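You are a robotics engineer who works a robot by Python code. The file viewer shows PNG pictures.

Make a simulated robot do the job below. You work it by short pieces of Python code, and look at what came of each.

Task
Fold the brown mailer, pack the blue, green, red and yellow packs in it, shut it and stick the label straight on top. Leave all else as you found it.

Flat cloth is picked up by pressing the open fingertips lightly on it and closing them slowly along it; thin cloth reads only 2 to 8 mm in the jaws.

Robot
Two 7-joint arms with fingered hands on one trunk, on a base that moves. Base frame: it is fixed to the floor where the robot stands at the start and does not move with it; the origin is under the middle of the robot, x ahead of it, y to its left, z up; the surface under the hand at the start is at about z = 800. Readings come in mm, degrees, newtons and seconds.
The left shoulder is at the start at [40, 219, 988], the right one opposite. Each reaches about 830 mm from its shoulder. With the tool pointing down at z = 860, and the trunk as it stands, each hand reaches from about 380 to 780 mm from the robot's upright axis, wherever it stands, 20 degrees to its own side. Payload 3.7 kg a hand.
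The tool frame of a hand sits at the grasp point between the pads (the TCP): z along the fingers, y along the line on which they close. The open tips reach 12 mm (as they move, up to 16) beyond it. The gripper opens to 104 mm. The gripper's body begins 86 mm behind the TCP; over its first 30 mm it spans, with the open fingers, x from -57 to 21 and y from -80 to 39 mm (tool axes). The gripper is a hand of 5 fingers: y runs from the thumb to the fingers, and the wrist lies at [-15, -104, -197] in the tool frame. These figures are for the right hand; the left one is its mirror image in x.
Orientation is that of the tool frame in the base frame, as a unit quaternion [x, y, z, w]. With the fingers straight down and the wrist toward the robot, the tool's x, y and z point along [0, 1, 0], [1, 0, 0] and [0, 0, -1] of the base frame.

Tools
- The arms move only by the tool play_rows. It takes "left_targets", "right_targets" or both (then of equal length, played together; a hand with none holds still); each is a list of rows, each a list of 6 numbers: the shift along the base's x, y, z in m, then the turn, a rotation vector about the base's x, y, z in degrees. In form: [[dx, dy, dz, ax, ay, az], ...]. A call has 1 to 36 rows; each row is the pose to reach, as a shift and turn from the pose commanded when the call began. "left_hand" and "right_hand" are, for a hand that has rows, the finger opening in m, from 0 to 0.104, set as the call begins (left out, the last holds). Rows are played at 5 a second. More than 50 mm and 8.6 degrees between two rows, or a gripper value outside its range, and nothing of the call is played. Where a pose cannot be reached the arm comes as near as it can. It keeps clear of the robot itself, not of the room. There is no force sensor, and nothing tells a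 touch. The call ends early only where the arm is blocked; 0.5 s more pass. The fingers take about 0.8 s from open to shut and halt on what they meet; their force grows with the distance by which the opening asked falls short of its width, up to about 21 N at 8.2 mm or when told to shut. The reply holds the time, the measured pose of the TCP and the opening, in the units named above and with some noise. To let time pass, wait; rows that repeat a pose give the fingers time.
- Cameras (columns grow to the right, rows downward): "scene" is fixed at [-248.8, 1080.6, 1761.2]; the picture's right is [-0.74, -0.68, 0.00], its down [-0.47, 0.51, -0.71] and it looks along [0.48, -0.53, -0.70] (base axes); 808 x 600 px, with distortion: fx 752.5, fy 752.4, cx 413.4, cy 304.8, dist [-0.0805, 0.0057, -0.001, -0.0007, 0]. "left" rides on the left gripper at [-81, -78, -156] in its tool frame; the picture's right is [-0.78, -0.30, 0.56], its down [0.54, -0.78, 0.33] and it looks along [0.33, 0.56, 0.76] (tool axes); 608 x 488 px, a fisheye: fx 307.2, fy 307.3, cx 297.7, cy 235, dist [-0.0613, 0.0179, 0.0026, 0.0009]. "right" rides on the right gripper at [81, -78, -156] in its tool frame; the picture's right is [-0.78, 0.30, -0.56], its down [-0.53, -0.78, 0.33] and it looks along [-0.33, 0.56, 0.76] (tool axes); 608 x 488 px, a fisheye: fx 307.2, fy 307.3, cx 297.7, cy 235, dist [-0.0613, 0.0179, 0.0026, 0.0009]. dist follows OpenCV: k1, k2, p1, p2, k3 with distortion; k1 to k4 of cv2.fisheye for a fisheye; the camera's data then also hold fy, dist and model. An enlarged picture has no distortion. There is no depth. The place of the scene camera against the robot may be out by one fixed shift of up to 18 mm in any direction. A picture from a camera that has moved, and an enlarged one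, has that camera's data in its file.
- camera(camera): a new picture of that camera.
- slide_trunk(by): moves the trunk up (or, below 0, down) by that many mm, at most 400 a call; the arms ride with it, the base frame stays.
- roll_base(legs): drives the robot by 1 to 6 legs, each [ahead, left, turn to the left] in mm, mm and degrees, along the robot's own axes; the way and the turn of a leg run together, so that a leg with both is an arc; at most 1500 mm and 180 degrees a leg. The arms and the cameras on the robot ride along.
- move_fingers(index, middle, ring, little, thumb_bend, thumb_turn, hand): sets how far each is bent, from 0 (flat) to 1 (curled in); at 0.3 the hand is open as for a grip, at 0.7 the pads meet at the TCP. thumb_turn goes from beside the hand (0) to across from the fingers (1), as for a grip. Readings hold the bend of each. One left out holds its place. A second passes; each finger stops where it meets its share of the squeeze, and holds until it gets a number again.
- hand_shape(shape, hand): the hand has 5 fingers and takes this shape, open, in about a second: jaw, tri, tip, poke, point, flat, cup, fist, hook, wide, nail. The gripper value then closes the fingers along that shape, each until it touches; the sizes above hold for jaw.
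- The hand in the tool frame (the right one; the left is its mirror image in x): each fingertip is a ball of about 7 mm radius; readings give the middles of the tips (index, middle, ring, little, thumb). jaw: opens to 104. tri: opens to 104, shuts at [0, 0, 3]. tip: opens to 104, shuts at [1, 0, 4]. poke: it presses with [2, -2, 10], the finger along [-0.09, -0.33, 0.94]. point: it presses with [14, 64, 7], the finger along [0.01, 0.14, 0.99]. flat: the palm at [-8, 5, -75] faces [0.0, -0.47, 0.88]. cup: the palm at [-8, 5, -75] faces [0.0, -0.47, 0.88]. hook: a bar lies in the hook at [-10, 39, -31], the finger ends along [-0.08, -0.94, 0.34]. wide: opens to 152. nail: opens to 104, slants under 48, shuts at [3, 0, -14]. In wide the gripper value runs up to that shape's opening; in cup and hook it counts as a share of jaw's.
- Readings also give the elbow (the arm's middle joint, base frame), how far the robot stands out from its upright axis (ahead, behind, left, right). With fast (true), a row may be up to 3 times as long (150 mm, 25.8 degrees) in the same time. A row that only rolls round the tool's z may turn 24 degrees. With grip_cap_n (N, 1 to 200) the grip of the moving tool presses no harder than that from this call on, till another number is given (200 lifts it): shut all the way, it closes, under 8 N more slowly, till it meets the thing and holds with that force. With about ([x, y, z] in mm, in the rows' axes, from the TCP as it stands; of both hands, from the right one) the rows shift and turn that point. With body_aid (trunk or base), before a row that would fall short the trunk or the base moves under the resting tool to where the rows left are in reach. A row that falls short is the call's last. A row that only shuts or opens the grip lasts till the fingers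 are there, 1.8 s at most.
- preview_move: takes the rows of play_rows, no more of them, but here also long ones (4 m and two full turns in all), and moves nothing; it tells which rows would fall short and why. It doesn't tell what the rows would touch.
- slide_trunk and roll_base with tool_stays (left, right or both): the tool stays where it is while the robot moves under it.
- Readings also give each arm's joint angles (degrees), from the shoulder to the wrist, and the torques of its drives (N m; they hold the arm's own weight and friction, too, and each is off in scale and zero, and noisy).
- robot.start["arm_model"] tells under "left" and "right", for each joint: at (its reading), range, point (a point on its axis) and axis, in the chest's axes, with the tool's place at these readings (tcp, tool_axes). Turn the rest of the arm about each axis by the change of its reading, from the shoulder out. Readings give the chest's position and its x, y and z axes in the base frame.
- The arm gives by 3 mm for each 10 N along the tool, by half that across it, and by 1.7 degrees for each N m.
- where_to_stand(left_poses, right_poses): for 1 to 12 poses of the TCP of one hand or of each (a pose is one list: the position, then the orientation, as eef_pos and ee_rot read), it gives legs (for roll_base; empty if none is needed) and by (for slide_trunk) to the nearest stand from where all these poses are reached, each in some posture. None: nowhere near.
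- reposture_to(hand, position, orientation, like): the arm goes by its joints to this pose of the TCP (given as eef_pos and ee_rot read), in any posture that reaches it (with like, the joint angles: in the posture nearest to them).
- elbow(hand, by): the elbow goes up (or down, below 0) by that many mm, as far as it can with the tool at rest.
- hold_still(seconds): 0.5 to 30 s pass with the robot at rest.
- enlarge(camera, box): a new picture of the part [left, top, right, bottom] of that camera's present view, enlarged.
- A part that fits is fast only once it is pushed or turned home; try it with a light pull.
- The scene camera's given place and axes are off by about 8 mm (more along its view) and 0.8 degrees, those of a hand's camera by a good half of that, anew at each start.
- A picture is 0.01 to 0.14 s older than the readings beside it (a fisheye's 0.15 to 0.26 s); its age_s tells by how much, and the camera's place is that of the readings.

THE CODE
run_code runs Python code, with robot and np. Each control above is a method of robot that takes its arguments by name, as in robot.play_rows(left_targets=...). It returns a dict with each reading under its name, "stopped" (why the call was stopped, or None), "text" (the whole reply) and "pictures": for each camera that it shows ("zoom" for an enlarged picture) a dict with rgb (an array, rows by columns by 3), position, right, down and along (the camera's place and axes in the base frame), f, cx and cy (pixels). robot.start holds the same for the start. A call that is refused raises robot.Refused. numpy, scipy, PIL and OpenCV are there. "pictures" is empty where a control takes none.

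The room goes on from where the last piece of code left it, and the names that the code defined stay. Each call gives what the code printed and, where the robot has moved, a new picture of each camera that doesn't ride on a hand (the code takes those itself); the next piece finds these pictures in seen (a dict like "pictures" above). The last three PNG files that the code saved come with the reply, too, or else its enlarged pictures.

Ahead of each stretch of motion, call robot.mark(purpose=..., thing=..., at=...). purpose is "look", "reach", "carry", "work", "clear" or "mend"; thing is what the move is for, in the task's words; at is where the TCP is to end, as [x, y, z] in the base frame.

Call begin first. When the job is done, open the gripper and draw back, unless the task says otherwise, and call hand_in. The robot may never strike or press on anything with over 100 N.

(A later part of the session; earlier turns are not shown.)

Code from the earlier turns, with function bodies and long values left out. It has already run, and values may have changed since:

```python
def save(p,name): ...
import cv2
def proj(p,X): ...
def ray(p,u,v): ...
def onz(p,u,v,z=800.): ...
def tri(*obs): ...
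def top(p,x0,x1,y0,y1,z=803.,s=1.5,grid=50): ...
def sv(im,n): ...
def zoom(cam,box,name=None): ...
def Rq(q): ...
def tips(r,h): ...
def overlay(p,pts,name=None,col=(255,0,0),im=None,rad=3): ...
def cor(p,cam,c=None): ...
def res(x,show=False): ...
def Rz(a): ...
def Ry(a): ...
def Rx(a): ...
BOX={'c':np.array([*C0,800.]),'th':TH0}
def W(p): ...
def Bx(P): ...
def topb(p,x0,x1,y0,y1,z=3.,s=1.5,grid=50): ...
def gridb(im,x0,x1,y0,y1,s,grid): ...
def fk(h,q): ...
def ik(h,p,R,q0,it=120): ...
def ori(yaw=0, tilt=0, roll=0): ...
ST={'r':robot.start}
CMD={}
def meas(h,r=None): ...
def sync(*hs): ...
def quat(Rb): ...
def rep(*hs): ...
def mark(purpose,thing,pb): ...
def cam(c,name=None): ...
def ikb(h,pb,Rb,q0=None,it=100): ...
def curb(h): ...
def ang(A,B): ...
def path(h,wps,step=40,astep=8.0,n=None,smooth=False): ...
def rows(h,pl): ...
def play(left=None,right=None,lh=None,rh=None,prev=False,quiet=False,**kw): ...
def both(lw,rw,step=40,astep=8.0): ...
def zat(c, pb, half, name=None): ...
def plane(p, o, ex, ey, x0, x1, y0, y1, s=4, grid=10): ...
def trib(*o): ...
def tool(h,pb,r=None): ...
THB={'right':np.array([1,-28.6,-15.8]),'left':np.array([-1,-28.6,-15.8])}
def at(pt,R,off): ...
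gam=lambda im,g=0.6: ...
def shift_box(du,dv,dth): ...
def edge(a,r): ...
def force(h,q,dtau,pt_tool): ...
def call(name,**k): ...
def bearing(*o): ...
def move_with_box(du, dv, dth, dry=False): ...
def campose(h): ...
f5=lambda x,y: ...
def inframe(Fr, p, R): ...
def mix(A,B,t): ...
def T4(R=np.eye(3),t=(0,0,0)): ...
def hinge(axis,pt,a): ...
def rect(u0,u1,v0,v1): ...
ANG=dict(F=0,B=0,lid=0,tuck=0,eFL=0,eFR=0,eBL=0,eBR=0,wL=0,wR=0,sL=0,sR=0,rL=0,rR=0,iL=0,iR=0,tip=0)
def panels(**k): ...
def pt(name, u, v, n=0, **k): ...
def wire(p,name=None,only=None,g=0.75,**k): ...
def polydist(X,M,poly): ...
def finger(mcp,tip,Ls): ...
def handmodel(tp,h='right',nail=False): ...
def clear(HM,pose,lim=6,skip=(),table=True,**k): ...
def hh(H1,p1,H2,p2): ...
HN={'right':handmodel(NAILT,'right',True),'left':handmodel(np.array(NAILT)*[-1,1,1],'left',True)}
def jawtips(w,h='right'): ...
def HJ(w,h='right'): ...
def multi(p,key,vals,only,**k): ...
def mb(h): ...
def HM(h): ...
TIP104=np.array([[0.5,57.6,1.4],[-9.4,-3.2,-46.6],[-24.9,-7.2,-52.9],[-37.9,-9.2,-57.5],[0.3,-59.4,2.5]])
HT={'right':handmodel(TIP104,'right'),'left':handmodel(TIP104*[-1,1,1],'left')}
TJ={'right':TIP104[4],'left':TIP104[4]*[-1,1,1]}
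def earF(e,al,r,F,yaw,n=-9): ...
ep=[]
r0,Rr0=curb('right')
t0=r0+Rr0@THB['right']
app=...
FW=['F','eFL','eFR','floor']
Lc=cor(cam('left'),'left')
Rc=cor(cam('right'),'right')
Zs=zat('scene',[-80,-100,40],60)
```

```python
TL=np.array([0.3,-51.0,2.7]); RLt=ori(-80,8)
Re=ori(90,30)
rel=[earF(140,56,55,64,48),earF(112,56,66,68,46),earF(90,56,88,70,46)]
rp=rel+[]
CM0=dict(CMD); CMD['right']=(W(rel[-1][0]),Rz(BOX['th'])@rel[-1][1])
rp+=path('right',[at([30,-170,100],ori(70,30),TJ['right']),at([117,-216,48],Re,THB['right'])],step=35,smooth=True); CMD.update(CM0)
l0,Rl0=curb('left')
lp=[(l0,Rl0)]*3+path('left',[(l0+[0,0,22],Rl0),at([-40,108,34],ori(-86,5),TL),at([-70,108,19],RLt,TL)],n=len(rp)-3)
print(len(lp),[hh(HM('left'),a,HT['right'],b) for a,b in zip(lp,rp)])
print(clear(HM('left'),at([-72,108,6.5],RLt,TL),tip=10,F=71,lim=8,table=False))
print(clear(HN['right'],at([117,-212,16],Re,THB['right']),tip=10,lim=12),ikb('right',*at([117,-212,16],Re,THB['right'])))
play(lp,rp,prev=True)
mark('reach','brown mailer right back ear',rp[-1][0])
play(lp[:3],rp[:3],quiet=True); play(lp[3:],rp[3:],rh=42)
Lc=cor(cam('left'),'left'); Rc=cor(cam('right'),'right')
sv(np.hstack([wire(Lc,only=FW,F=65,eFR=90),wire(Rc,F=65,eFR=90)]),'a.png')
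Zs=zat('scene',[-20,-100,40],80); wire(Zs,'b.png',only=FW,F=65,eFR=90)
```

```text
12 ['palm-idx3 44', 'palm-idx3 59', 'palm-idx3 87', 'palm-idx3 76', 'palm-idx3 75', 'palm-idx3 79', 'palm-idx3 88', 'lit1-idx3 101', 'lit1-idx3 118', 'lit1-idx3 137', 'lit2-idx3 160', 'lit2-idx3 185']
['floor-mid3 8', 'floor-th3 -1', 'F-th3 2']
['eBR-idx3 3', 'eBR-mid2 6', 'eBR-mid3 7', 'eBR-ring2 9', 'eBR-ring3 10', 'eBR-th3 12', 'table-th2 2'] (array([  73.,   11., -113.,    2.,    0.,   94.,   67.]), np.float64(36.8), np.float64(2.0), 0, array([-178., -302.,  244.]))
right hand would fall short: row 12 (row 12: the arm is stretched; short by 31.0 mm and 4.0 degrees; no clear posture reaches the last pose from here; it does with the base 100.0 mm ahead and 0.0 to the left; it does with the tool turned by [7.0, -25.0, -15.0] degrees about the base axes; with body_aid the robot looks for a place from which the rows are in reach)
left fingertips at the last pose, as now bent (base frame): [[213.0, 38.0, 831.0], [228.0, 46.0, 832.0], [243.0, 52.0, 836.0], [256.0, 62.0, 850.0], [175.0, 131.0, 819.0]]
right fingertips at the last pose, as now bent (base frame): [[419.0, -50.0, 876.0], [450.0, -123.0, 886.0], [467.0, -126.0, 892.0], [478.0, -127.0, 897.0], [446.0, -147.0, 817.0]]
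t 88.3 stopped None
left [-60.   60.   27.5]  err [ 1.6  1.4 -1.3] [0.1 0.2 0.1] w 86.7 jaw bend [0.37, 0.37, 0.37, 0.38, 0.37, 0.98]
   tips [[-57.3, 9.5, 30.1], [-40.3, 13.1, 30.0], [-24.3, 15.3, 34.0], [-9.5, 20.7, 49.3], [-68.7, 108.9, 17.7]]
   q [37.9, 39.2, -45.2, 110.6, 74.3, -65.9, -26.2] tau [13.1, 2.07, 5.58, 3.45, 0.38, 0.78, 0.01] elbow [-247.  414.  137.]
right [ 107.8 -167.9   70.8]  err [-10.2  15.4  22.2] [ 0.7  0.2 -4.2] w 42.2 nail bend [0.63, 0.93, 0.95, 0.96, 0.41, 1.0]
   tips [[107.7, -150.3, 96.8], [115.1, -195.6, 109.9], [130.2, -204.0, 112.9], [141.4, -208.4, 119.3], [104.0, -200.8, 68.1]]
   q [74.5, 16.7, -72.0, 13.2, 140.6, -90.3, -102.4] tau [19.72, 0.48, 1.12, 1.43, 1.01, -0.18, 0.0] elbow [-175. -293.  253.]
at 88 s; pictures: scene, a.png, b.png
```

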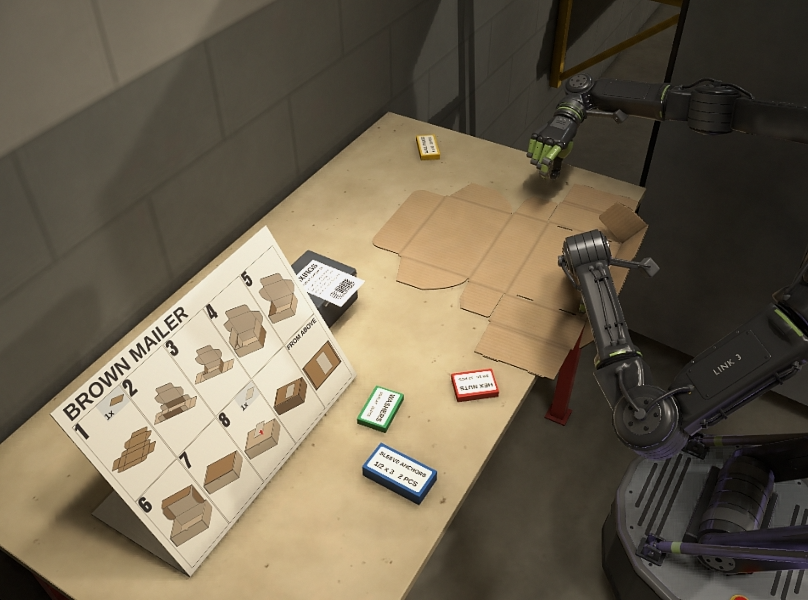

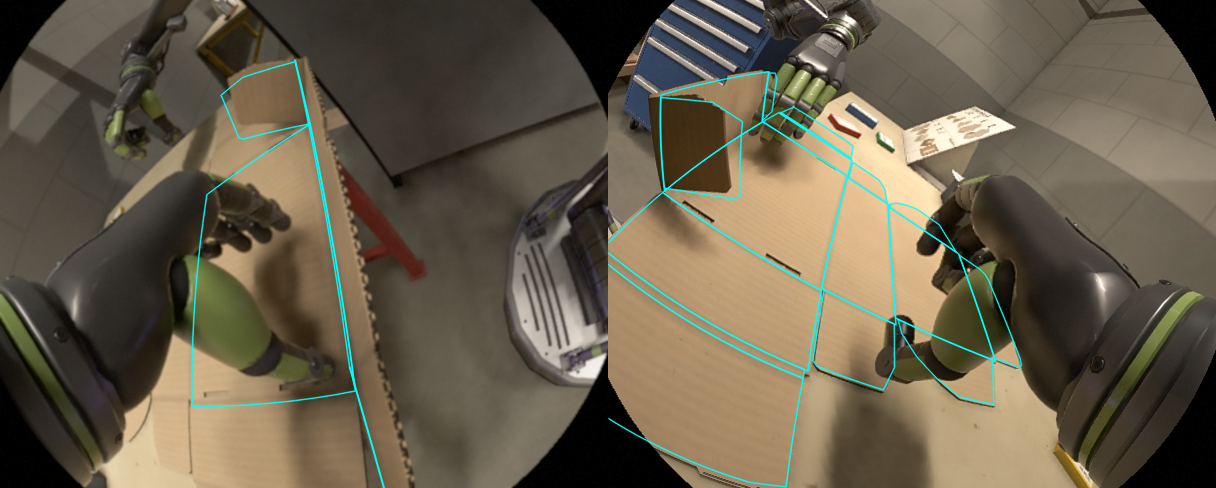

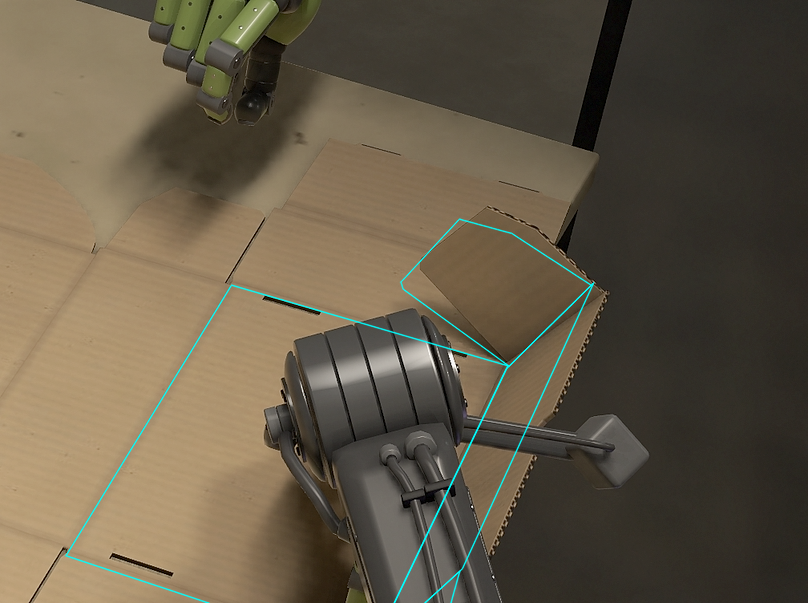

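```python
import re,ast
print(ST['r']['text'][-900:])
def cmdcheck(h):
    t=robot.preview_move(**{h+'_targets':[[0,0,0,0,0,0]]})['text']
    P=np.array(ast.literal_eval(re.search(r'\[\[.*\]\]',t).group(0))); f=np.array(ST['r'][h+'_fingertips'])
    print(h,'preview-CMD',((P-(CMD[h][0]+f@CMD[h][1].T)).mean(0)@Rz(BOX['th'])).round(1),'preview-meas',((P-tips(ST['r'],h)).mean(0)@Rz(BOX['th'])).round(1))
cmdcheck('right'); cmdcheck('left')
sv(np.hstack([wire(Lc,only=FW,F=57,eFR=80),wire(Rc,only=FW,F=57,eFR=80)]),'a.png'); wire(Zs,'b.png',only=FW,F=57,eFR=80)
for yaw in (55,62,70):
    print(yaw,ikb('right',*at([108,-208,16],ori(yaw,30),THB['right'])),ikb('right',*at([108,-122,70],ori(yaw,0),THB['right'])),ikb('right',*at([108,-70,22],ori(yaw,0),THB['right'])))
```

```text
8]
right_grip_width: 42.2
right_shape: nail
right_bend: [0.63, 0.93, 0.95, 0.96, 0.41, 1.0]
right_fingertips: [[1.5, 28.4, -13.4], [-9.2, -3.3, -47.5], [-24.8, -8.1, -53.8], [-36.3, -7.8, -61.2], [1.4, -29.8, -14.5]]
right_joint angles: [74.5, 16.7, -72.0, 13.2, 140.6, -90.3, -102.4]
right_joint torques: [19.72, 0.48, 1.12, 1.43, 1.01, -0.18, 0.0]
right_elbow: [181.3, -284.9, 1052.6]
right hand out of reach, approached as far as the arm can: row 9 (row 9: the arm is stretched; short by 31.0 mm and 4.0 degrees)
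left joints allow a turn about the tool's z of: [170.0, -100.0]
right joints allow a turn about the tool's z of: [70.0, 0.0]
trunk travel left (down, up): [-366.0, 105.0]
robot x, y, heading: [-207.0, -60.5, 10.5]
stands out: [671.0, 364.0, 486.0, 382.0]
chest position: [-203.2, -61.4, 1127.1]
chest axes: [[0.9823, 0.1871, -0.0027], [-0.1871, 0.9823, 0.0001], [0.0027, 0.0004, 1.0]]
right preview-CMD [-15.5  13.8  23.1] preview-meas [-3.7 -0.3  1.2]
left preview-CMD [ 1.2  1.1 -0. ] preview-meas [-0.4 -0.3  1.4]
55 (array([ 45.,  26., -28.,  58.,  97., -58., -70.]), np.float64(0.0), np.float64(0.0), 49, array([-262., -346.,  134.])) (array([ 72.,  22., -69.,  60.,  86., -60., -29.]), np.float64(0.0), np.float64(0.0), 45, array([-186., -322.,  242.])) (array([ 69.,  15., -71.,  55.,  82., -55., -28.]), np.float64(0.0), np.float64(0.0), 38, array([-179., -283.,  220.]))
62 (array([ 48.,  23., -26.,  49.,  98., -67., -78.]), np.float64(0.0), np.float64(0.0), 46, array([-244., -333.,  144.])) (array([ 72.,  20., -67.,  56.,  89., -64., -40.]), np.float64(0.0), np.float64(0.0), 43, array([-183., -313.,  240.])) (array([ 68.,  13., -68.,  51.,  86., -58., -39.]), np.float64(0.0), np.float64(0.0), 36, array([-177., -273.,  218.]))
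70 (array([ 55.,  20., -26.,  37.,  99., -76., -87.]), np.float64(0.0), np.float64(0.0), 35, array([-219., -318.,  167.])) (array([ 72.,  18., -65.,  51.,  92., -69., -51.]), np.float64(0.0), np.float64(0.0), 41, array([-178., -301.,  240.])) (array([ 69.,  10., -66.,  45.,  89., -63., -51.]), np.float64(0.0), np.float64(0.0), 33, array([-173., -260.,  219.]))
at 88 s; pictures: scene, a.png, b.png
```

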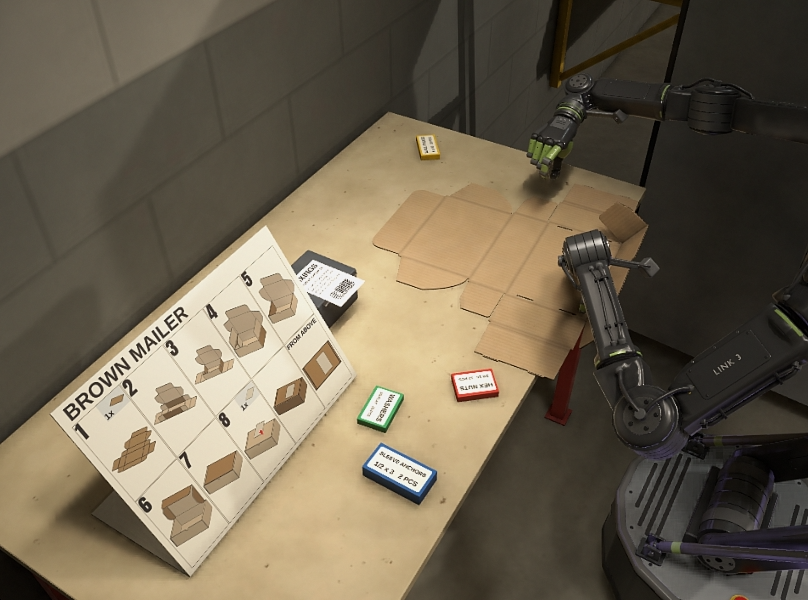

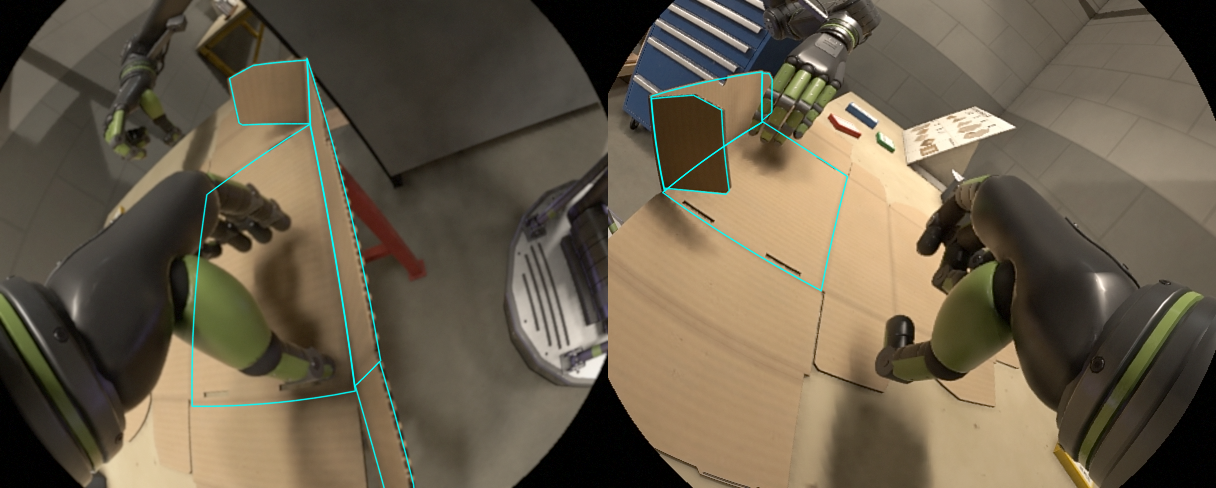

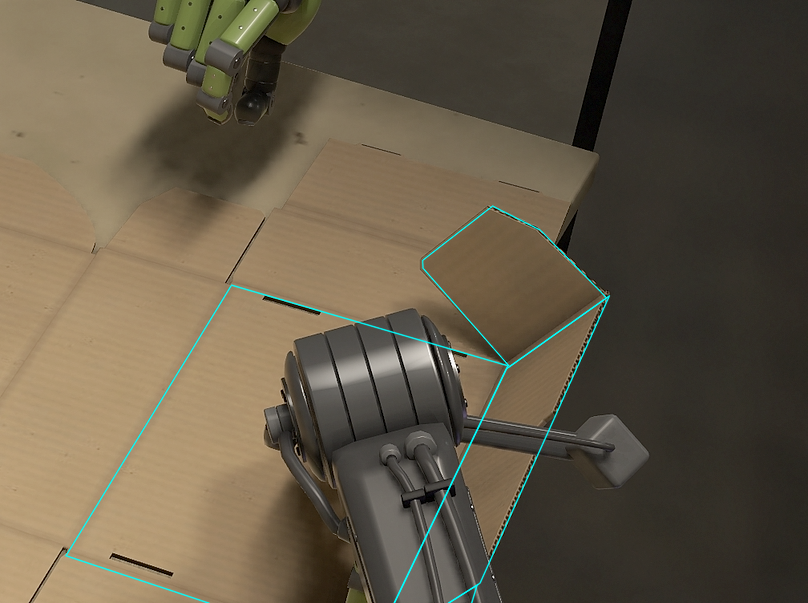

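```python
ANG.update(F=57,eFR=80)
def resync(h):
    t=robot.preview_move(**{h+'_targets':[[0,0,0,0,0,0]]})['text']
    P=np.array(ast.literal_eval(re.search(r'\[\[.*\]\]',t).group(0))); p,R=meas(h)
    CMD[h]=(p+(P-tips(ST['r'],h)).mean(0),R)
_play=play
def play(left=None,right=None,prev=False,force_=False,**kw):
    if prev: return _play(left,right,prev=True)
    d={h:list(pl)[:36] for h,pl in (('left',left),('right',right)) if pl is not None}; n=max(len(v) for v in d.values())
    t=robot.preview_move(**{h+'_targets':rows(h,v+[v[-1]]*(n-len(v))) for h,v in d.items()})['text']
    if 'every row is in reach' not in t and not force_: raise RuntimeError(t)
    r=_play(left,right,**kw)
    if 'out of reach' in r['text']:
        print('FELL SHORT',[l for l in r['text'].split('\n') if 'out of reach' in l])
        for h in d: resync(h)
    return r
resync('right')
Re=ori(65,32)
rp=path('right',[at([104,-218,32],Re,THB['right'])],n=6)
lp=[at([-73,107,w],RLt,TL) for w in (15,11,9,7,5.5,4.5)]
mark('work','brown mailer',lp[-1][0])
play(lp,rp)
Lc=cor(cam('left'),'left'); Rc=cor(cam('right'),'right')
sv(np.hstack([wire(Lc,tip=8),wire(Rc,tip=8)]),'a.png')
Zs=zat('scene',[130,0,20],110); wire(Zs,'b.png',tip=8)
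```

```text
t 90.5 stopped None
left [-63.5  58.4  18.1]  err [1.  0.8 3.8] [ 0.8  0.2 -0.1] w 88.6 jaw bend [0.37, 0.37, 0.37, 0.38, 0.36, 0.98]
   tips [[-61.0, 7.9, 20.1], [-43.9, 11.5, 20.0], [-28.0, 13.6, 24.1], [-13.1, 18.8, 39.3], [-72.2, 107.4, 8.9]]
   q [37.3, 38.7, -46.1, 110.2, 72.8, -65.4, -26.1] tau [9.44, 3.41, 3.79, 1.47, -0.33, 0.26, -0.12] elbow [-248.  414.  132.]
right [ 118.5 -189.3   32.9]  err [-0.2 -0.4 -0.9] [-0.2  0.1  0.2] w 42.2 nail bend [0.63, 0.93, 0.95, 0.96, 0.41, 1.0]
   tips [[124.3, -173.2, 59.2], [115.2, -218.4, 71.5], [126.2, -231.7, 74.4], [135.2, -239.8, 80.8], [103.4, -218.6, 29.5]]
   q [62.2, 34.4, -67.4, 47.7, 140.8, -57.5, -89.6] tau [17.25, 1.36, 4.28, 1.39, 0.92, -0.05, 0.01] elbow [-238. -383.  210.]
at 91 s; pictures: scene, a.png, b.png
```

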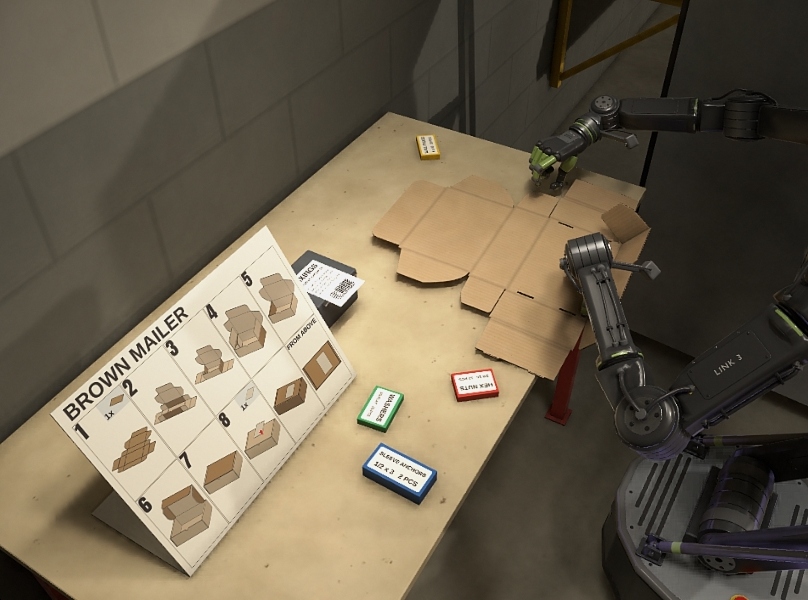

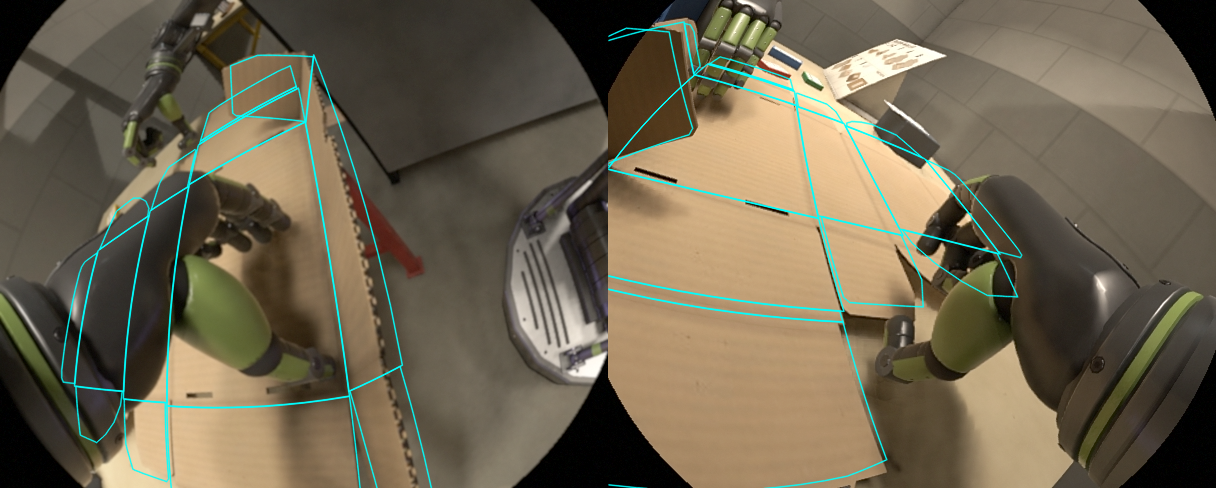

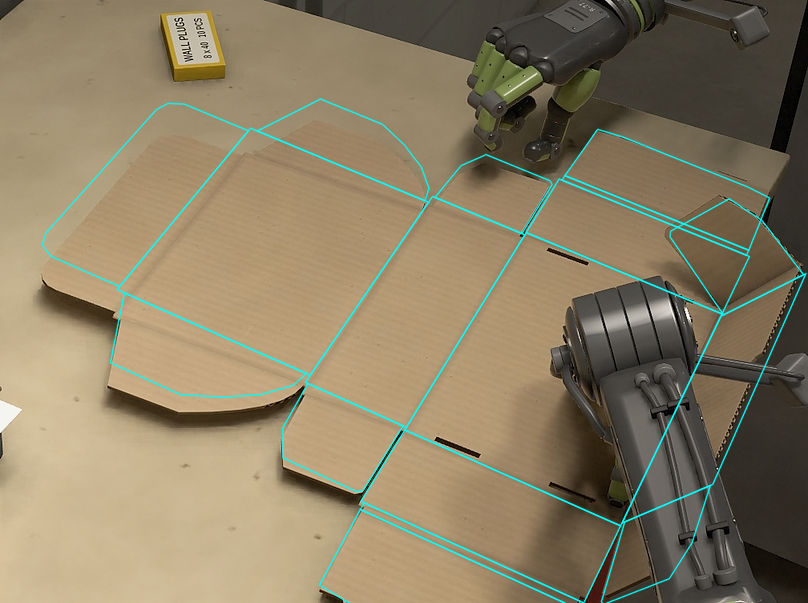

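```python
print(clear(HM('right'),at([104,-212,15],Re,THB['right']),tip=10,B=-6,lim=12))
play([at([-73,107,w],RLt,TL) for w in (3.8,3.0,2.6)],[at([104,v,w],Re,THB['right']) for v,w in ((-217,26),(-215,19),(-213,16))])
Rc=cor(cam('right'),'right'); Zr=zat('right',[110,-190,20],70)
Zs=zat('scene',[110,-170,20],45)
sv(np.hstack([wire(Zr,tip=10,B=-6,only=['eBR','B','sR']),cv2.resize(wire(Zs,tip=10,B=-6,only=['eBR','B','sR']),(815,608))]),'a.png')
```

```text
['eBR-idx3 7', 'eBR-mid2 12', 'eBR-th3 10', 'iR-th1 12', 'iR-th2 7', 'table-th2 -1']
t 91.6 stopped None
left [-64.3  57.4  16.9]  err [ 0.3 -0.2  4.5] [ 0.8  0.1 -0. ] w 88.0 jaw bend [0.37, 0.37, 0.37, 0.38, 0.36, 0.98]
   tips [[-61.8, 7.0, 18.9], [-44.7, 10.6, 18.8], [-28.7, 12.7, 22.9], [-13.9, 17.8, 38.2], [-72.9, 106.5, 7.7]]
   q [37.1, 38.6, -46.2, 110.1, 72.6, -65.2, -26.2] tau [9.21, 3.1, 3.33, 1.21, -0.47, 0.35, -0.17] elbow [-251.  413.  132.]
right [ 119.  -184.9   16.6]  err [ 0.3 -1.  -1.2] [-0.3  0.1  0.2] w 42.2 nail bend [0.64, 0.93, 0.95, 0.96, 0.41, 1.0]
   tips [[124.9, -168.7, 42.9], [115.7, -213.9, 55.3], [126.8, -227.2, 58.1], [135.7, -235.3, 64.6], [103.9, -214.2, 13.3]]
   q [60.0, 32.5, -64.3, 45.8, 138.1, -58.0, -90.5] tau [16.64, 2.38, 2.81, 2.23, 0.68, 0.06, 0.11] elbow [-237. -373.  198.]
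at 92 s; pictures: scene, a.png
```

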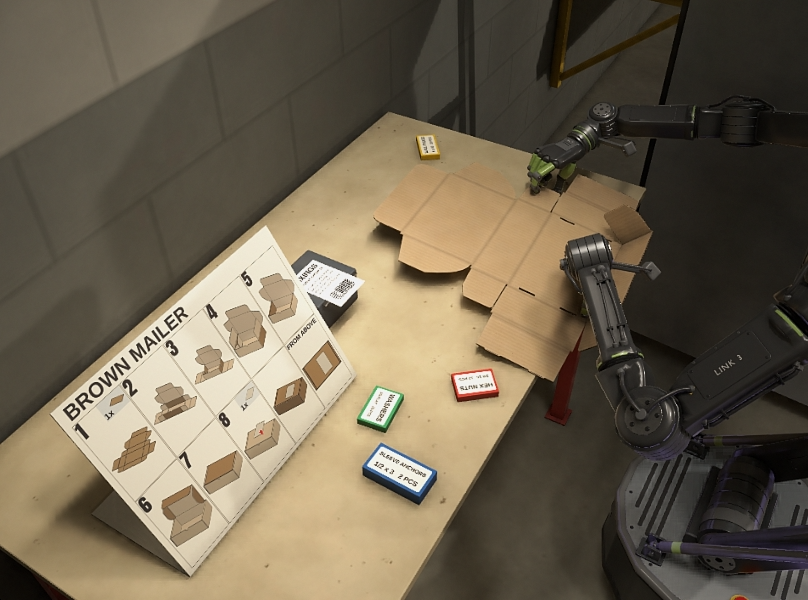

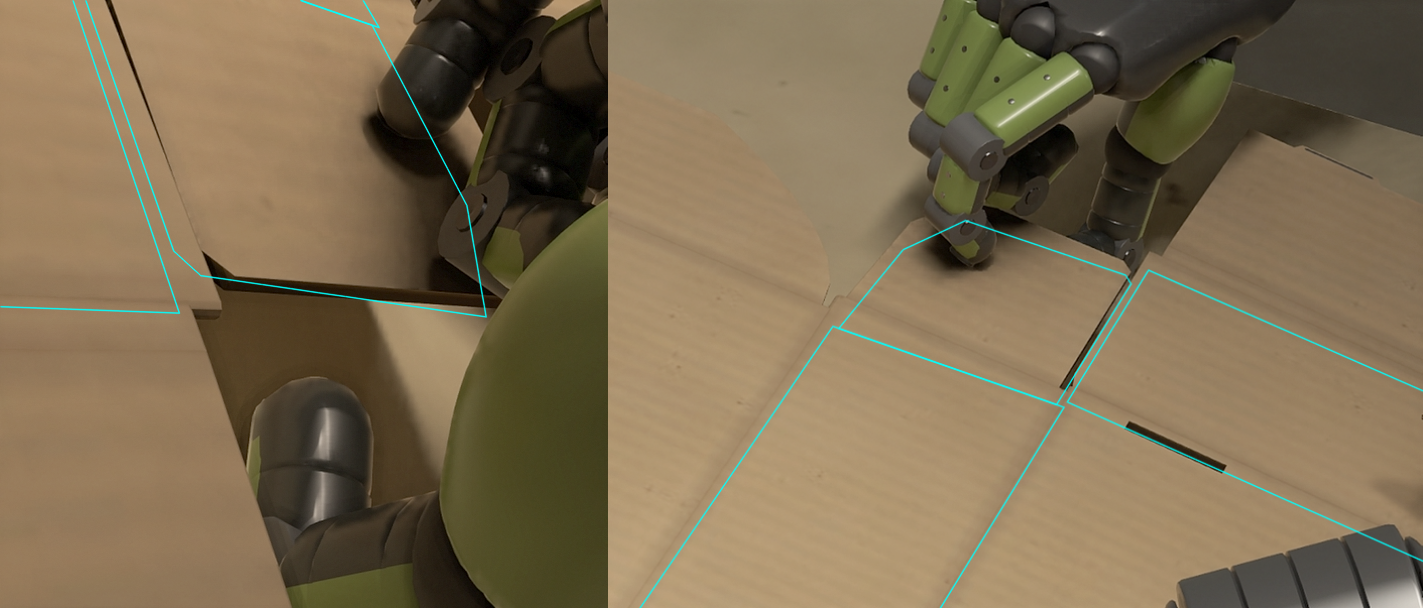

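```python
mark('reach','brown mailer right back ear',at([106,-187,22],Re,THB['right'])[0])
play(right=[at([u,v,w],Re,THB['right']) for u,v,w in ((105,-205,18),(106,-195,20),(107,-186,22))],quiet=True)
l0,Rl0=curb('left')
lp=[at([-73,107,w],RLt,TL) for w in (5,8,13,24)]+[([-30,40,34],ori(-85,4)),([5,22,28],ori(-90)),([10,20,17],ori(-90)),([10,20,10],ori(-90)),([10,20,5],ori(-90))]
play(left=lp)
Lc=cor(cam('left'),'left'); Rc=cor(cam('right'),'right')
sv(np.hstack([wire(Lc,eBR=25),wire(Rc,eBR=25)]),'a.png')
sv(np.hstack([topb(Lc,-150,200,-200,330,z=3,s=1.6),topb(Rc,-150,200,-330,200,z=3,s=1.6)]),'b.png'); rep('right')
```

```text
t 95.4 stopped None
left [10.4 18.7 12.7]  err [ 0.4 -1.3  7.7] [-0.6 -0.5 -0.4] w 83.1 jaw bend [0.37, 0.38, 0.37, 0.38, 0.37, 0.98]
   tips [[4.8, -31.1, 9.0], [20.0, -30.5, 10.8], [37.4, -32.0, 13.2], [52.8, -31.3, 28.8], [11.2, 70.8, 9.0]]
   q [51.9, 23.4, -51.8, 83.6, 76.9, -74.4, -42.4] tau [10.11, 1.53, 1.15, -0.16, -1.23, -0.16, -0.14] elbow [-178.  331.  155.]
t 95.4 stopped None
right [ 121.5 -157.7   22.8]  err [-0.1 -0.9 -1. ] [-0.2  0.1  0.2] w 42.2 nail bend [0.64, 0.93, 0.95, 0.96, 0.42, 1.0]
   tips [[127.4, -141.6, 49.1], [118.2, -186.9, 61.4], [129.3, -200.1, 64.3], [138.2, -208.3, 70.7], [106.4, -187.1, 19.4]]
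   q [59.9, 31.5, -64.5, 49.1, 136.4, -54.6, -87.6] tau [17.39, 1.77, 3.84, 2.37, 1.06, -0.05, 0.02] elbow [-235. -366.  197.]
at 95 s; pictures: scene, a.png, b.png
```

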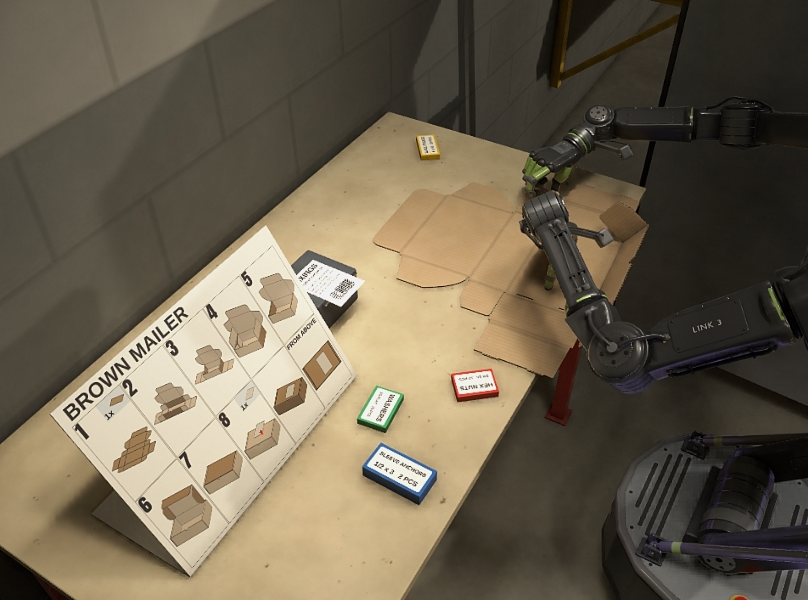

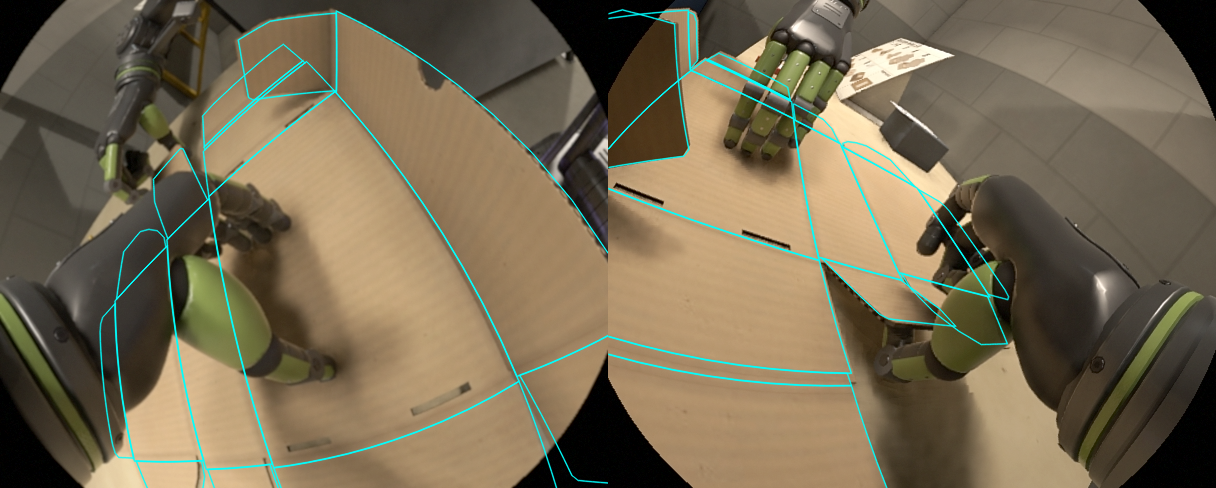

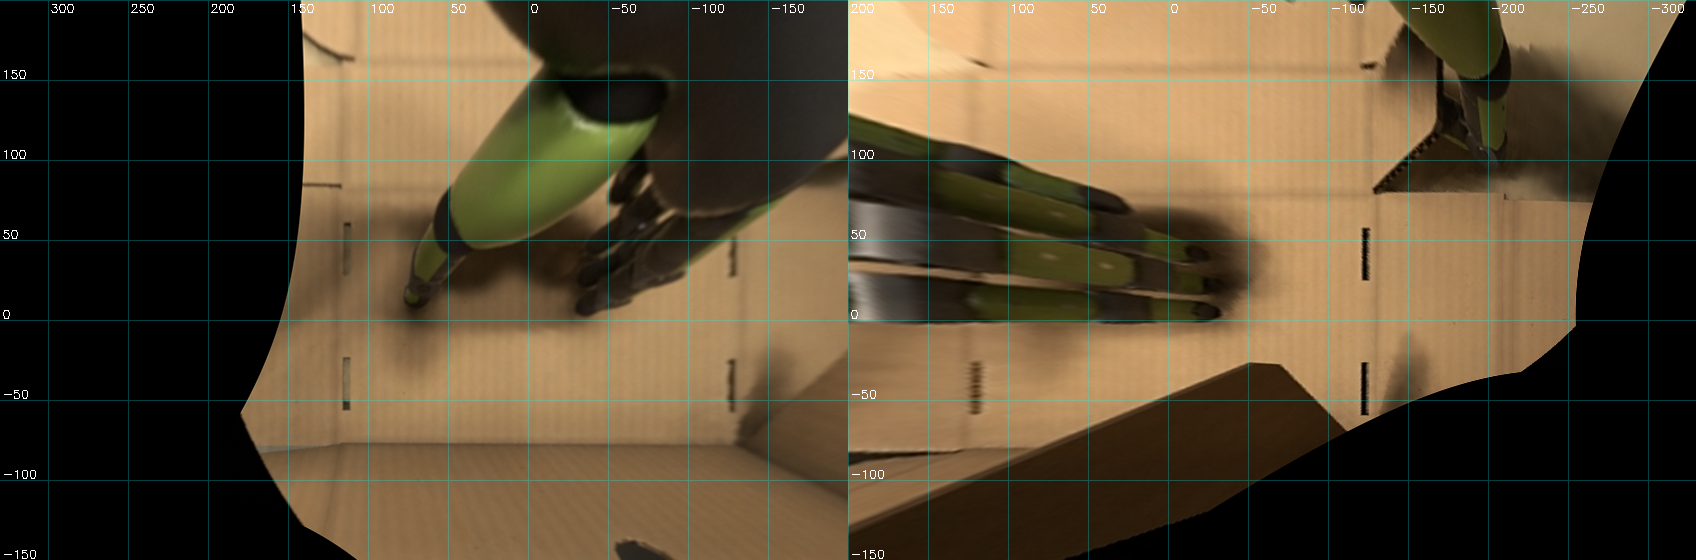

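```python
shift_box(0.8,-3.5,0)
eb=[]
for e,al,t in [(32,65,28),(44,65,22),(58,65,16),(74,65,10),(90,65,5),(106,65,2),(122,64,0),(138,63,0),(153,61,0),(166,60,0)]:
    ps=at(pt('eBR',108,-122.5-al,-9,eBR=e),ori(65,t),THB['right']); eb.append(ps)
    print(e,clear(HN['right'],ps,eBR=e),hh(HN['right'],ps,HM('left'),mb('left')))
mark('work','brown mailer right back ear',eb[-1][0])
play(right=eb)
Lc=cor(cam('left'),'left'); Rc=cor(cam('right'),'right')
Zs=zat('scene',[110,-100,20],50)
sv(np.hstack([wire(Rc,eBR=166,only=['eBR','B']),cv2.resize(wire(Zs,eBR=166,only=['eBR','B']),(654,488))]),'a.png')
```

```text
{'c': array([272.63629525,  41.58123271, 800.        ]), 'th': np.float64(15.640429002773248)}
32 ['eBR-th3 0'] idx1-lit1 110
44 ['eBR-th3 0'] idx1-lit1 104
58 ['eBR-th3 0'] idx2-lit1 96
74 ['eBR-th3 0'] idx2-lit1 86
90 ['eBR-th3 0'] idx2-lit1 77
106 ['eBR-th3 0'] idx1-palm 69
122 ['eBR-th3 0'] palm-palm 59
138 ['eBR-th3 0'] palm-palm 49
153 ['eBR-th3 0'] palm-palm 44
166 ['eBR-th3 0'] palm-palm 41
t 98.6 stopped None
right [120.8 -41.    8.6]  err [-0.2 -0.  -0.3] [-0.3  0.2  0.1] w 42.9 nail bend [0.64, 0.93, 0.95, 0.96, 0.41, 1.0]
   tips [[131.5, -14.5, 21.8], [127.9, -47.6, 56.1], [140.1, -58.5, 62.4], [150.7, -63.0, 69.8], [106.2, -65.6, 22.8]]
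   q [78.8, 13.5, -92.9, 48.7, 111.4, -50.0, -45.9] tau [18.62, 0.17, 3.48, -0.05, 0.41, 0.42, 0.02] elbow [-164. -273.  266.]
at 99 s; pictures: scene, a.png
```

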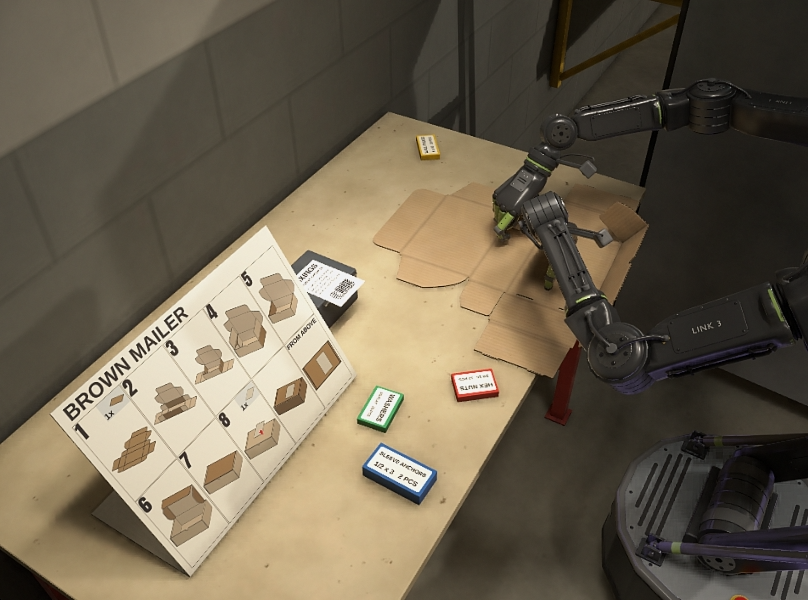

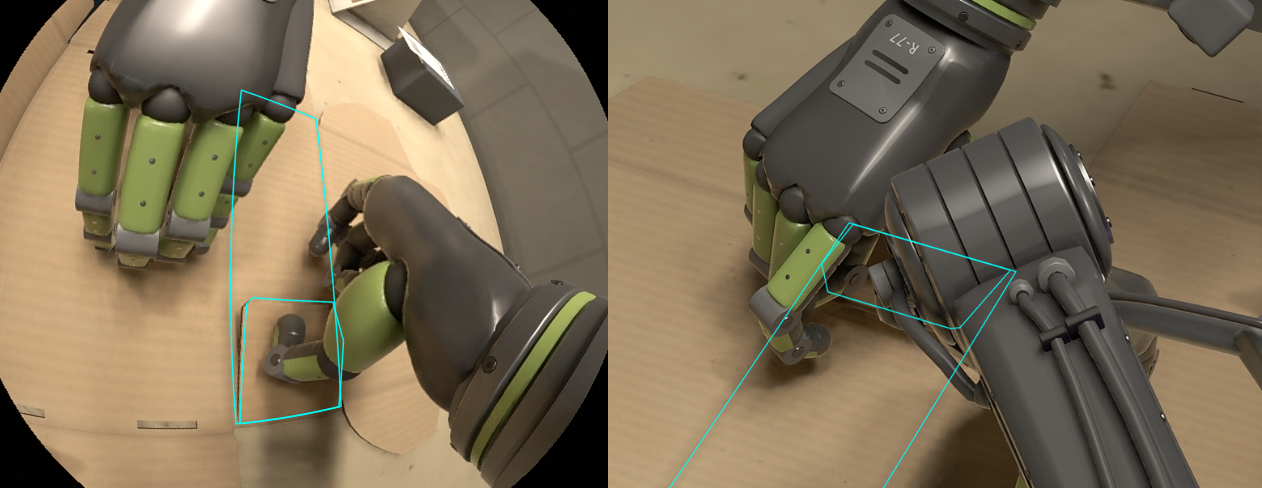

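```python
H0=np.array([[0,0,1],[1,0,0],[0,1,0.]]).T
def hs(pitch=0,sup=0,yaw=0): return Rz(yaw)@Ry(sup)@Rx(-pitch)@H0
TIP66=TIP104.copy(); TIP66[0]=[0.5,40,3.5]; TIP66[4]=[0.3,-41,3]; HT66=handmodel(TIP66)
IC=np.array([1.5,41.5,-9.])   # point on the index axis that crosses the ear
def backpose(th,pitch,sup,al=44,r=81.5,e=88,yaw=0):
    return at(pt('eBR',79.5+r,-122.5-al,0,B=th,eBR=e),hs(pitch,sup,yaw),IC)
bp=[]; q=ST['r']['right_joint angles']
for th,pi,su in [(-7,32,10),(0,30,10),(8,27,10),(17,22,10),(27,17,10),(38,13,11),(49,10,12),(60,8,14),(71,7,16),(81,6,18),(89,5,19)]:
    ps=backpose(th,pi,su); bp.append(ps); k=ikb('right',*ps,q0=q); q=k[0]
    print(th,ps[0].round(),clear(HT66,ps,B=max(th,0),eBR=88,lim=7),hh(HT66,ps,HM('left'),mb('left')),k)
ps=backpose(91,5,0); print(clear(HT66,ps,B=91,eBR=88,F=90,lim=7),ikb('right',*ps,q0=q))
print([(e,clear(HJ(86,'left'),mb('left'),B=e,skip=('floor',),table=False,lim=25)) for e in (90,100)])
```

```text
-7 [ 124. -117.   36.] ['eBR-idx3 5', 'eBR-th2 -2', 'eBR-th3 -7'] th3-lit2 77 (array([ 50.,  28., -46.,  61.,  95., -48.,  22.]), np.float64(0.0), np.float64(0.0), 51, array([-251., -350.,  156.]))
0 [ 119. -117.   47.] ['eBR-idx2 6', 'eBR-idx3 2', 'eBR-th2 1', 'eBR-th3 -3'] th3-lit2 75 (array([ 46.,  26., -35.,  64.,  87., -53.,  24.]), np.float64(0.0), np.float64(0.0), 49, array([-259., -338.,  136.]))
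8 [ 112. -117.   58.] ['eBR-idx2 6', 'eBR-idx3 2', 'eBR-th2 -1', 'eBR-th3 -6'] th3-ring1 75 (array([ 43.,  25., -29.,  67.,  86., -56.,  25.]), np.float64(0.0), np.float64(0.0), 48, array([-268., -334.,  125.]))
17 [ 103. -116.   70.] ['eBR-idx2 6', 'eBR-idx3 2', 'eBR-th2 4', 'eBR-th3 -2'] th3-ring1 73 (array([ 39.,  24., -24.,  70.,  86., -57.,  26.]), np.float64(0.0), np.float64(0.0), 47, array([-280., -331.,  111.]))
27 [  91. -116.   81.] ['eBR-idx2 5', 'eBR-idx3 2'] th3-ring1 74 (array([ 35.,  23., -19.,  74.,  87., -57.,  27.]), np.float64(0.0), np.float64(0.0), 46, array([-294., -328.,   97.]))
38 [  75. -116.   91.] ['eBR-idx2 4', 'eBR-idx3 2'] th3-ring1 77 (array([ 31.,  24., -16.,  79.,  88., -58.,  31.]), np.float64(0.0), np.float64(0.0), 47, array([-310., -328.,   87.]))
49 [  59. -115.   98.] ['eBR-idx2 3', 'eBR-idx3 2'] th3-mid1 80 (array([ 27.,  24., -14.,  83.,  89., -57.,  34.]), np.float64(0.0), np.float64(0.0), 47, array([-326., -330.,   78.]))
60 [  41. -115.  101.] ['eBR-idx2 2', 'eBR-idx3 1'] idx3-lit1 80 (array([ 24.,  25., -13.,  88.,  89., -57.,  38.]), np.float64(0.0), np.float64(0.0), 48, array([-342., -335.,   72.]))
71 [  24. -115.  102.] ['eBR-idx2 0', 'eBR-idx3 0'] idx3-lit1 77 (array([ 21.,  27., -12.,  92.,  89., -57.,  42.]), np.float64(0.0), np.float64(0.0), 50, array([-358., -341.,   69.]))
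81 [   9. -115.   99.] ['eBR-idx2 -1', 'eBR-idx3 -0'] idx3-ring1 72 (array([ 18.,  28., -12.,  96.,  89., -57.,  45.]), np.float64(0.0), np.float64(0.0), 48, array([-372., -346.,   66.]))
89 [  -3. -115.   95.] ['eBR-idx2 -2', 'eBR-idx3 -1'] idx3-ring1 70 (array([ 16.,  28., -11.,  98.,  89., -56.,  46.]), np.float64(0.0), np.float64(0.0), 46, array([-384., -347.,   62.]))
['eFR-th2 -1', 'eFR-th3 -2', 'eBR-idx2 -0', 'eBR-idx3 0'] (array([ 10.,  19.,  -3.,  93.,  96., -56.,  15.]), np.float64(0.0), np.float64(0.0), 42, array([-401., -301.,   36.]))
[(90, ['B-lit1 14', 'B-lit2 16', 'B-lit3 18', 'B-palm 14', 'lid-lit1 14', 'lid-lit2 20', 'lid-palm 10', 'lid-wrist 12', 'tuck-wrist 20', 'wL-wrist 12']), (100, ['B-ring1 18', 'B-ring2 22', 'B-lit1 1', 'B-lit2 5', 'B-lit3 10', 'B-palm 4', 'lid-ring1 16', 'lid-lit1 -2', 'lid-lit2 8', 'lid-palm -7', 'lid-wrist -22', 'tuck-wrist -11', 'wL-wrist -25'])]
at 99 s; pictures: none, as the robot has not moved
```

```python
def mind(HMx,pose,name,parts,**k):
    n,A=HMx; X=pose[0]+A[:,:3]@pose[1].T; M,poly=panels(**k)[name]; d=polydist(X,M,poly)-A[:,3]
    return d[np.isin(n,parts)].min()
def fitback(th,pi,su,e=88,al=44,yaw=0,HMx=HT66):
    r=81.5
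    for i in range(4): r-=mind(HMx,backpose(th,pi,su,al,r+4,e,yaw),'eBR',['idx2','idx3'],B=th,eBR=e)-4
    return r
sched=[(0,16,42),(8,15,41),(17,13,39),(27,11,36),(38,9,32),(49,8,28),(60,7,24),(71,6,21),(81,5,20),(89,4,20)]
q=ST['r']['right_joint angles']
for th,pi,su in sched:
    r=fitback(th,pi,su); ps=backpose(th,pi,su,r=r); k=ikb('right',*ps,q0=q); q=k[0]
    print(th,round(r,1),ps[0].round(),clear(HT66,ps,B=th,eBR=88,lim=9),k)
rel=[at(pt('eBR',108,-122.5-al,-9,eBR=e),ori(65,t),THB['right']) for e,al,t in [(150,61,0),(128,64,0),(106,68,3),(88,74,8),(80,92,14)]]
CM0=dict(CMD); CMD['right']=(W(rel[-1][0]),Rz(BOX['th'])@rel[-1][1])
pre=backpose(0,16,42,r=92)
app=path('right',[(np.array([122,-135,112.]),hs(50,25,-8)),(pre[0]+[4,-6,32],hs(24,40)),pre],step=35,smooth=True); CMD.update(CM0)
for ps in rel: print(clear(HN['right'],ps,eBR=88))
for ps in app: print(ps[0].round(),clear(HT66,ps,eBR=88,lim=8))
play(right=rel+app,prev=True)
```

```text
0 79.8 [ 126. -116.   70.] ['eBR-idx2 3', 'eBR-idx3 1'] (array([ 58.,  23., -42.,  47.,  98., -68.,  47.]), np.float64(0.0), np.float64(0.0), 45, array([-218., -325.,  181.]))
8 80.0 [ 119. -116.   81.] ['eBR-idx2 3', 'eBR-idx3 1'] (array([ 54.,  23., -35.,  53.,  93., -70.,  50.]), np.float64(0.0), np.float64(0.0), 45, array([-229., -327.,  166.]))
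17 80.0 [ 109. -116.   90.] ['eBR-idx2 2', 'eBR-idx3 1'] (array([ 50.,  25., -32.,  61.,  92., -68.,  53.]), np.float64(0.0), np.float64(0.0), 47, array([-245., -337.,  152.]))
27 80.1 [  95. -115.   99.] ['eBR-idx2 2', 'eBR-idx3 1'] (array([ 45.,  27., -29.,  68.,  91., -66.,  55.]), np.float64(0.0), np.float64(0.0), 49, array([-264., -346.,  137.]))
38 80.3 [  79. -115.  105.] ['eBR-idx2 1', 'eBR-idx3 1'] (array([ 39.,  28., -25.,  76.,  90., -63.,  55.]), np.float64(0.0), np.float64(0.0), 51, array([-287., -351.,  119.]))
49 80.5 [  61. -115.  108.] ['eBR-idx2 0', 'eBR-idx3 0'] (array([ 34.,  29., -22.,  83.,  89., -60.,  54.]), np.float64(0.0), np.float64(0.0), 52, array([-309., -354.,  104.]))
60 80.9 [  43. -115.  108.] ['eBR-idx2 0', 'eBR-idx3 0'] (array([ 28.,  29., -18.,  88.,  89., -58.,  51.]), np.float64(0.0), np.float64(0.0), 52, array([-331., -354.,   90.]))
71 81.9 [  25. -115.  106.] ['eBR-idx2 0', 'eBR-idx3 1'] (array([ 23.,  29., -15.,  92.,  89., -57.,  49.]), np.float64(0.0), np.float64(0.0), 52, array([-353., -352.,   77.]))
81 83.0 [   9. -115.  102.] ['eBR-idx2 0', 'eBR-idx3 1'] (array([ 19.,  29., -13.,  96.,  89., -56.,  48.]), np.float64(0.0), np.float64(0.0), 48, array([-370., -350.,   69.]))
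89 83.9 [  -3. -115.   98.] ['eBR-idx2 0', 'eBR-idx3 1'] (array([ 16.,  29., -11.,  98.,  89., -56.,  47.]), np.float64(0.0), np.float64(0.0), 46, array([-384., -348.,   63.]))
[]
['eBR-th2 5']
['eBR-th2 -3', 'eBR-th3 -8']
['eBR-th3 0']
[]
[ 122. -123.   88.] []
[ 122. -125.   93.] []
[ 122. -128.   97.] []
[ 122. -130.  100.] []
[ 122. -131.  103.] []
[ 122. -133.  106.] []
[ 122. -133.  108.] []
[ 122. -134.  109.] []
[ 122. -135.  110.] []
[ 122. -135.  111.] []
[ 122. -135.  112.] []
[ 122. -135.  112.] []
[ 122. -135.  112.] []
[ 125. -134.  111.] []
[ 133. -130.  110.] []
[ 140. -126.  106.] []
[ 142. -121.  101.] []
[ 138. -116.   70.] []
every row is in reach
right fingertips at the last pose, as now bent (base frame): [[463.0, -39.0, 854.0], [450.0, -79.0, 875.0], [442.0, -93.0, 867.0], [439.0, -105.0, 862.0], [424.0, -51.0, 894.0]]
at 99 s; pictures: scene
```

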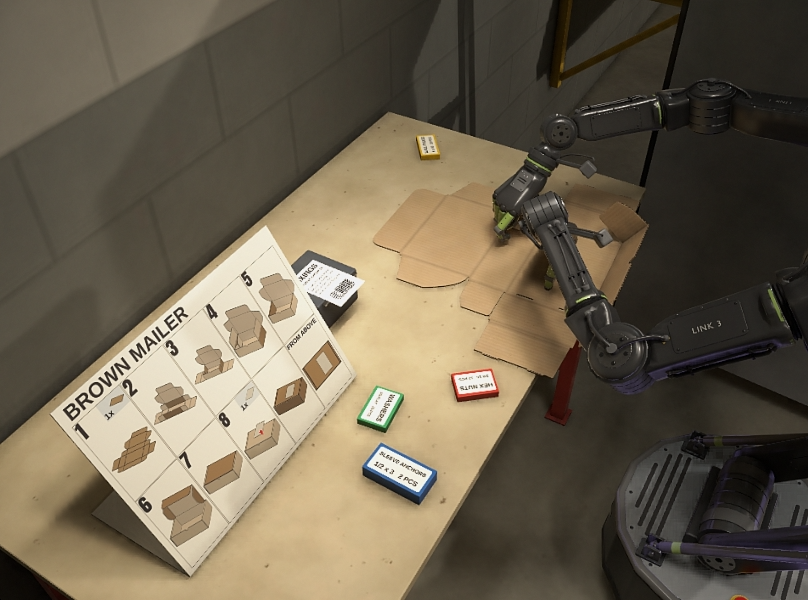

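```python
mark('reach','brown mailer back wall',pre[0])
play(right=rel,quiet=True)
app=path('right',[(np.array([128,-135,108.]),hs(45,28,-8)),(pre[0]+[4,-6,24],hs(24,40)),pre],step=35,smooth=True)
for ps in app:
    c=clear(HT66,ps,eBR=88,lim=5)
    if c: print(c)
play(right=app,rh=66); print(ST['r']['right_fingertips'])
Lc=cor(cam('left'),'left'); Rc=cor(cam('right'),'right')
Zs=zat('scene',[120,-120,40],50)
sv(np.hstack([wire(Rc,eBR=88,only=['eBR','B','floor','eFR']),cv2.resize(wire(Zs,eBR=88,only=['eBR','B']),(654,488))]),'a.png')
Zl=zat('left',[120,-120,40],50); wire(Zl,'b.png',eBR=88,only=['eBR','B'])
```

```text
t 104.9 stopped None
right [ 137.5 -116.3   68.9]  err [-0.5 -0.5 -1.4] [ 0.3 -0.3  0.3] w 65.5 nail bend [0.46, 0.93, 0.95, 0.96, 0.4, 1.0]
   tips [[167.2, -116.9, 42.6], [138.2, -164.5, 74.0], [125.8, -174.9, 67.3], [120.1, -185.2, 60.3], [107.7, -117.5, 96.7]]
   q [71.9, 25.1, -84.7, 38.1, 140.2, -57.7, 33.9] tau [18.07, 0.41, 3.56, -0.08, 0.66, 0.16, 0.0] elbow [-194. -329.  241.]
[[-0.1, 39.7, -0.9], [-9.2, -3.3, -47.5], [-24.8, -8.1, -53.8], [-36.3, -7.8, -61.2], [0.6, -40.8, -1.1]]
at 105 s; pictures: scene, a.png, b.png
```

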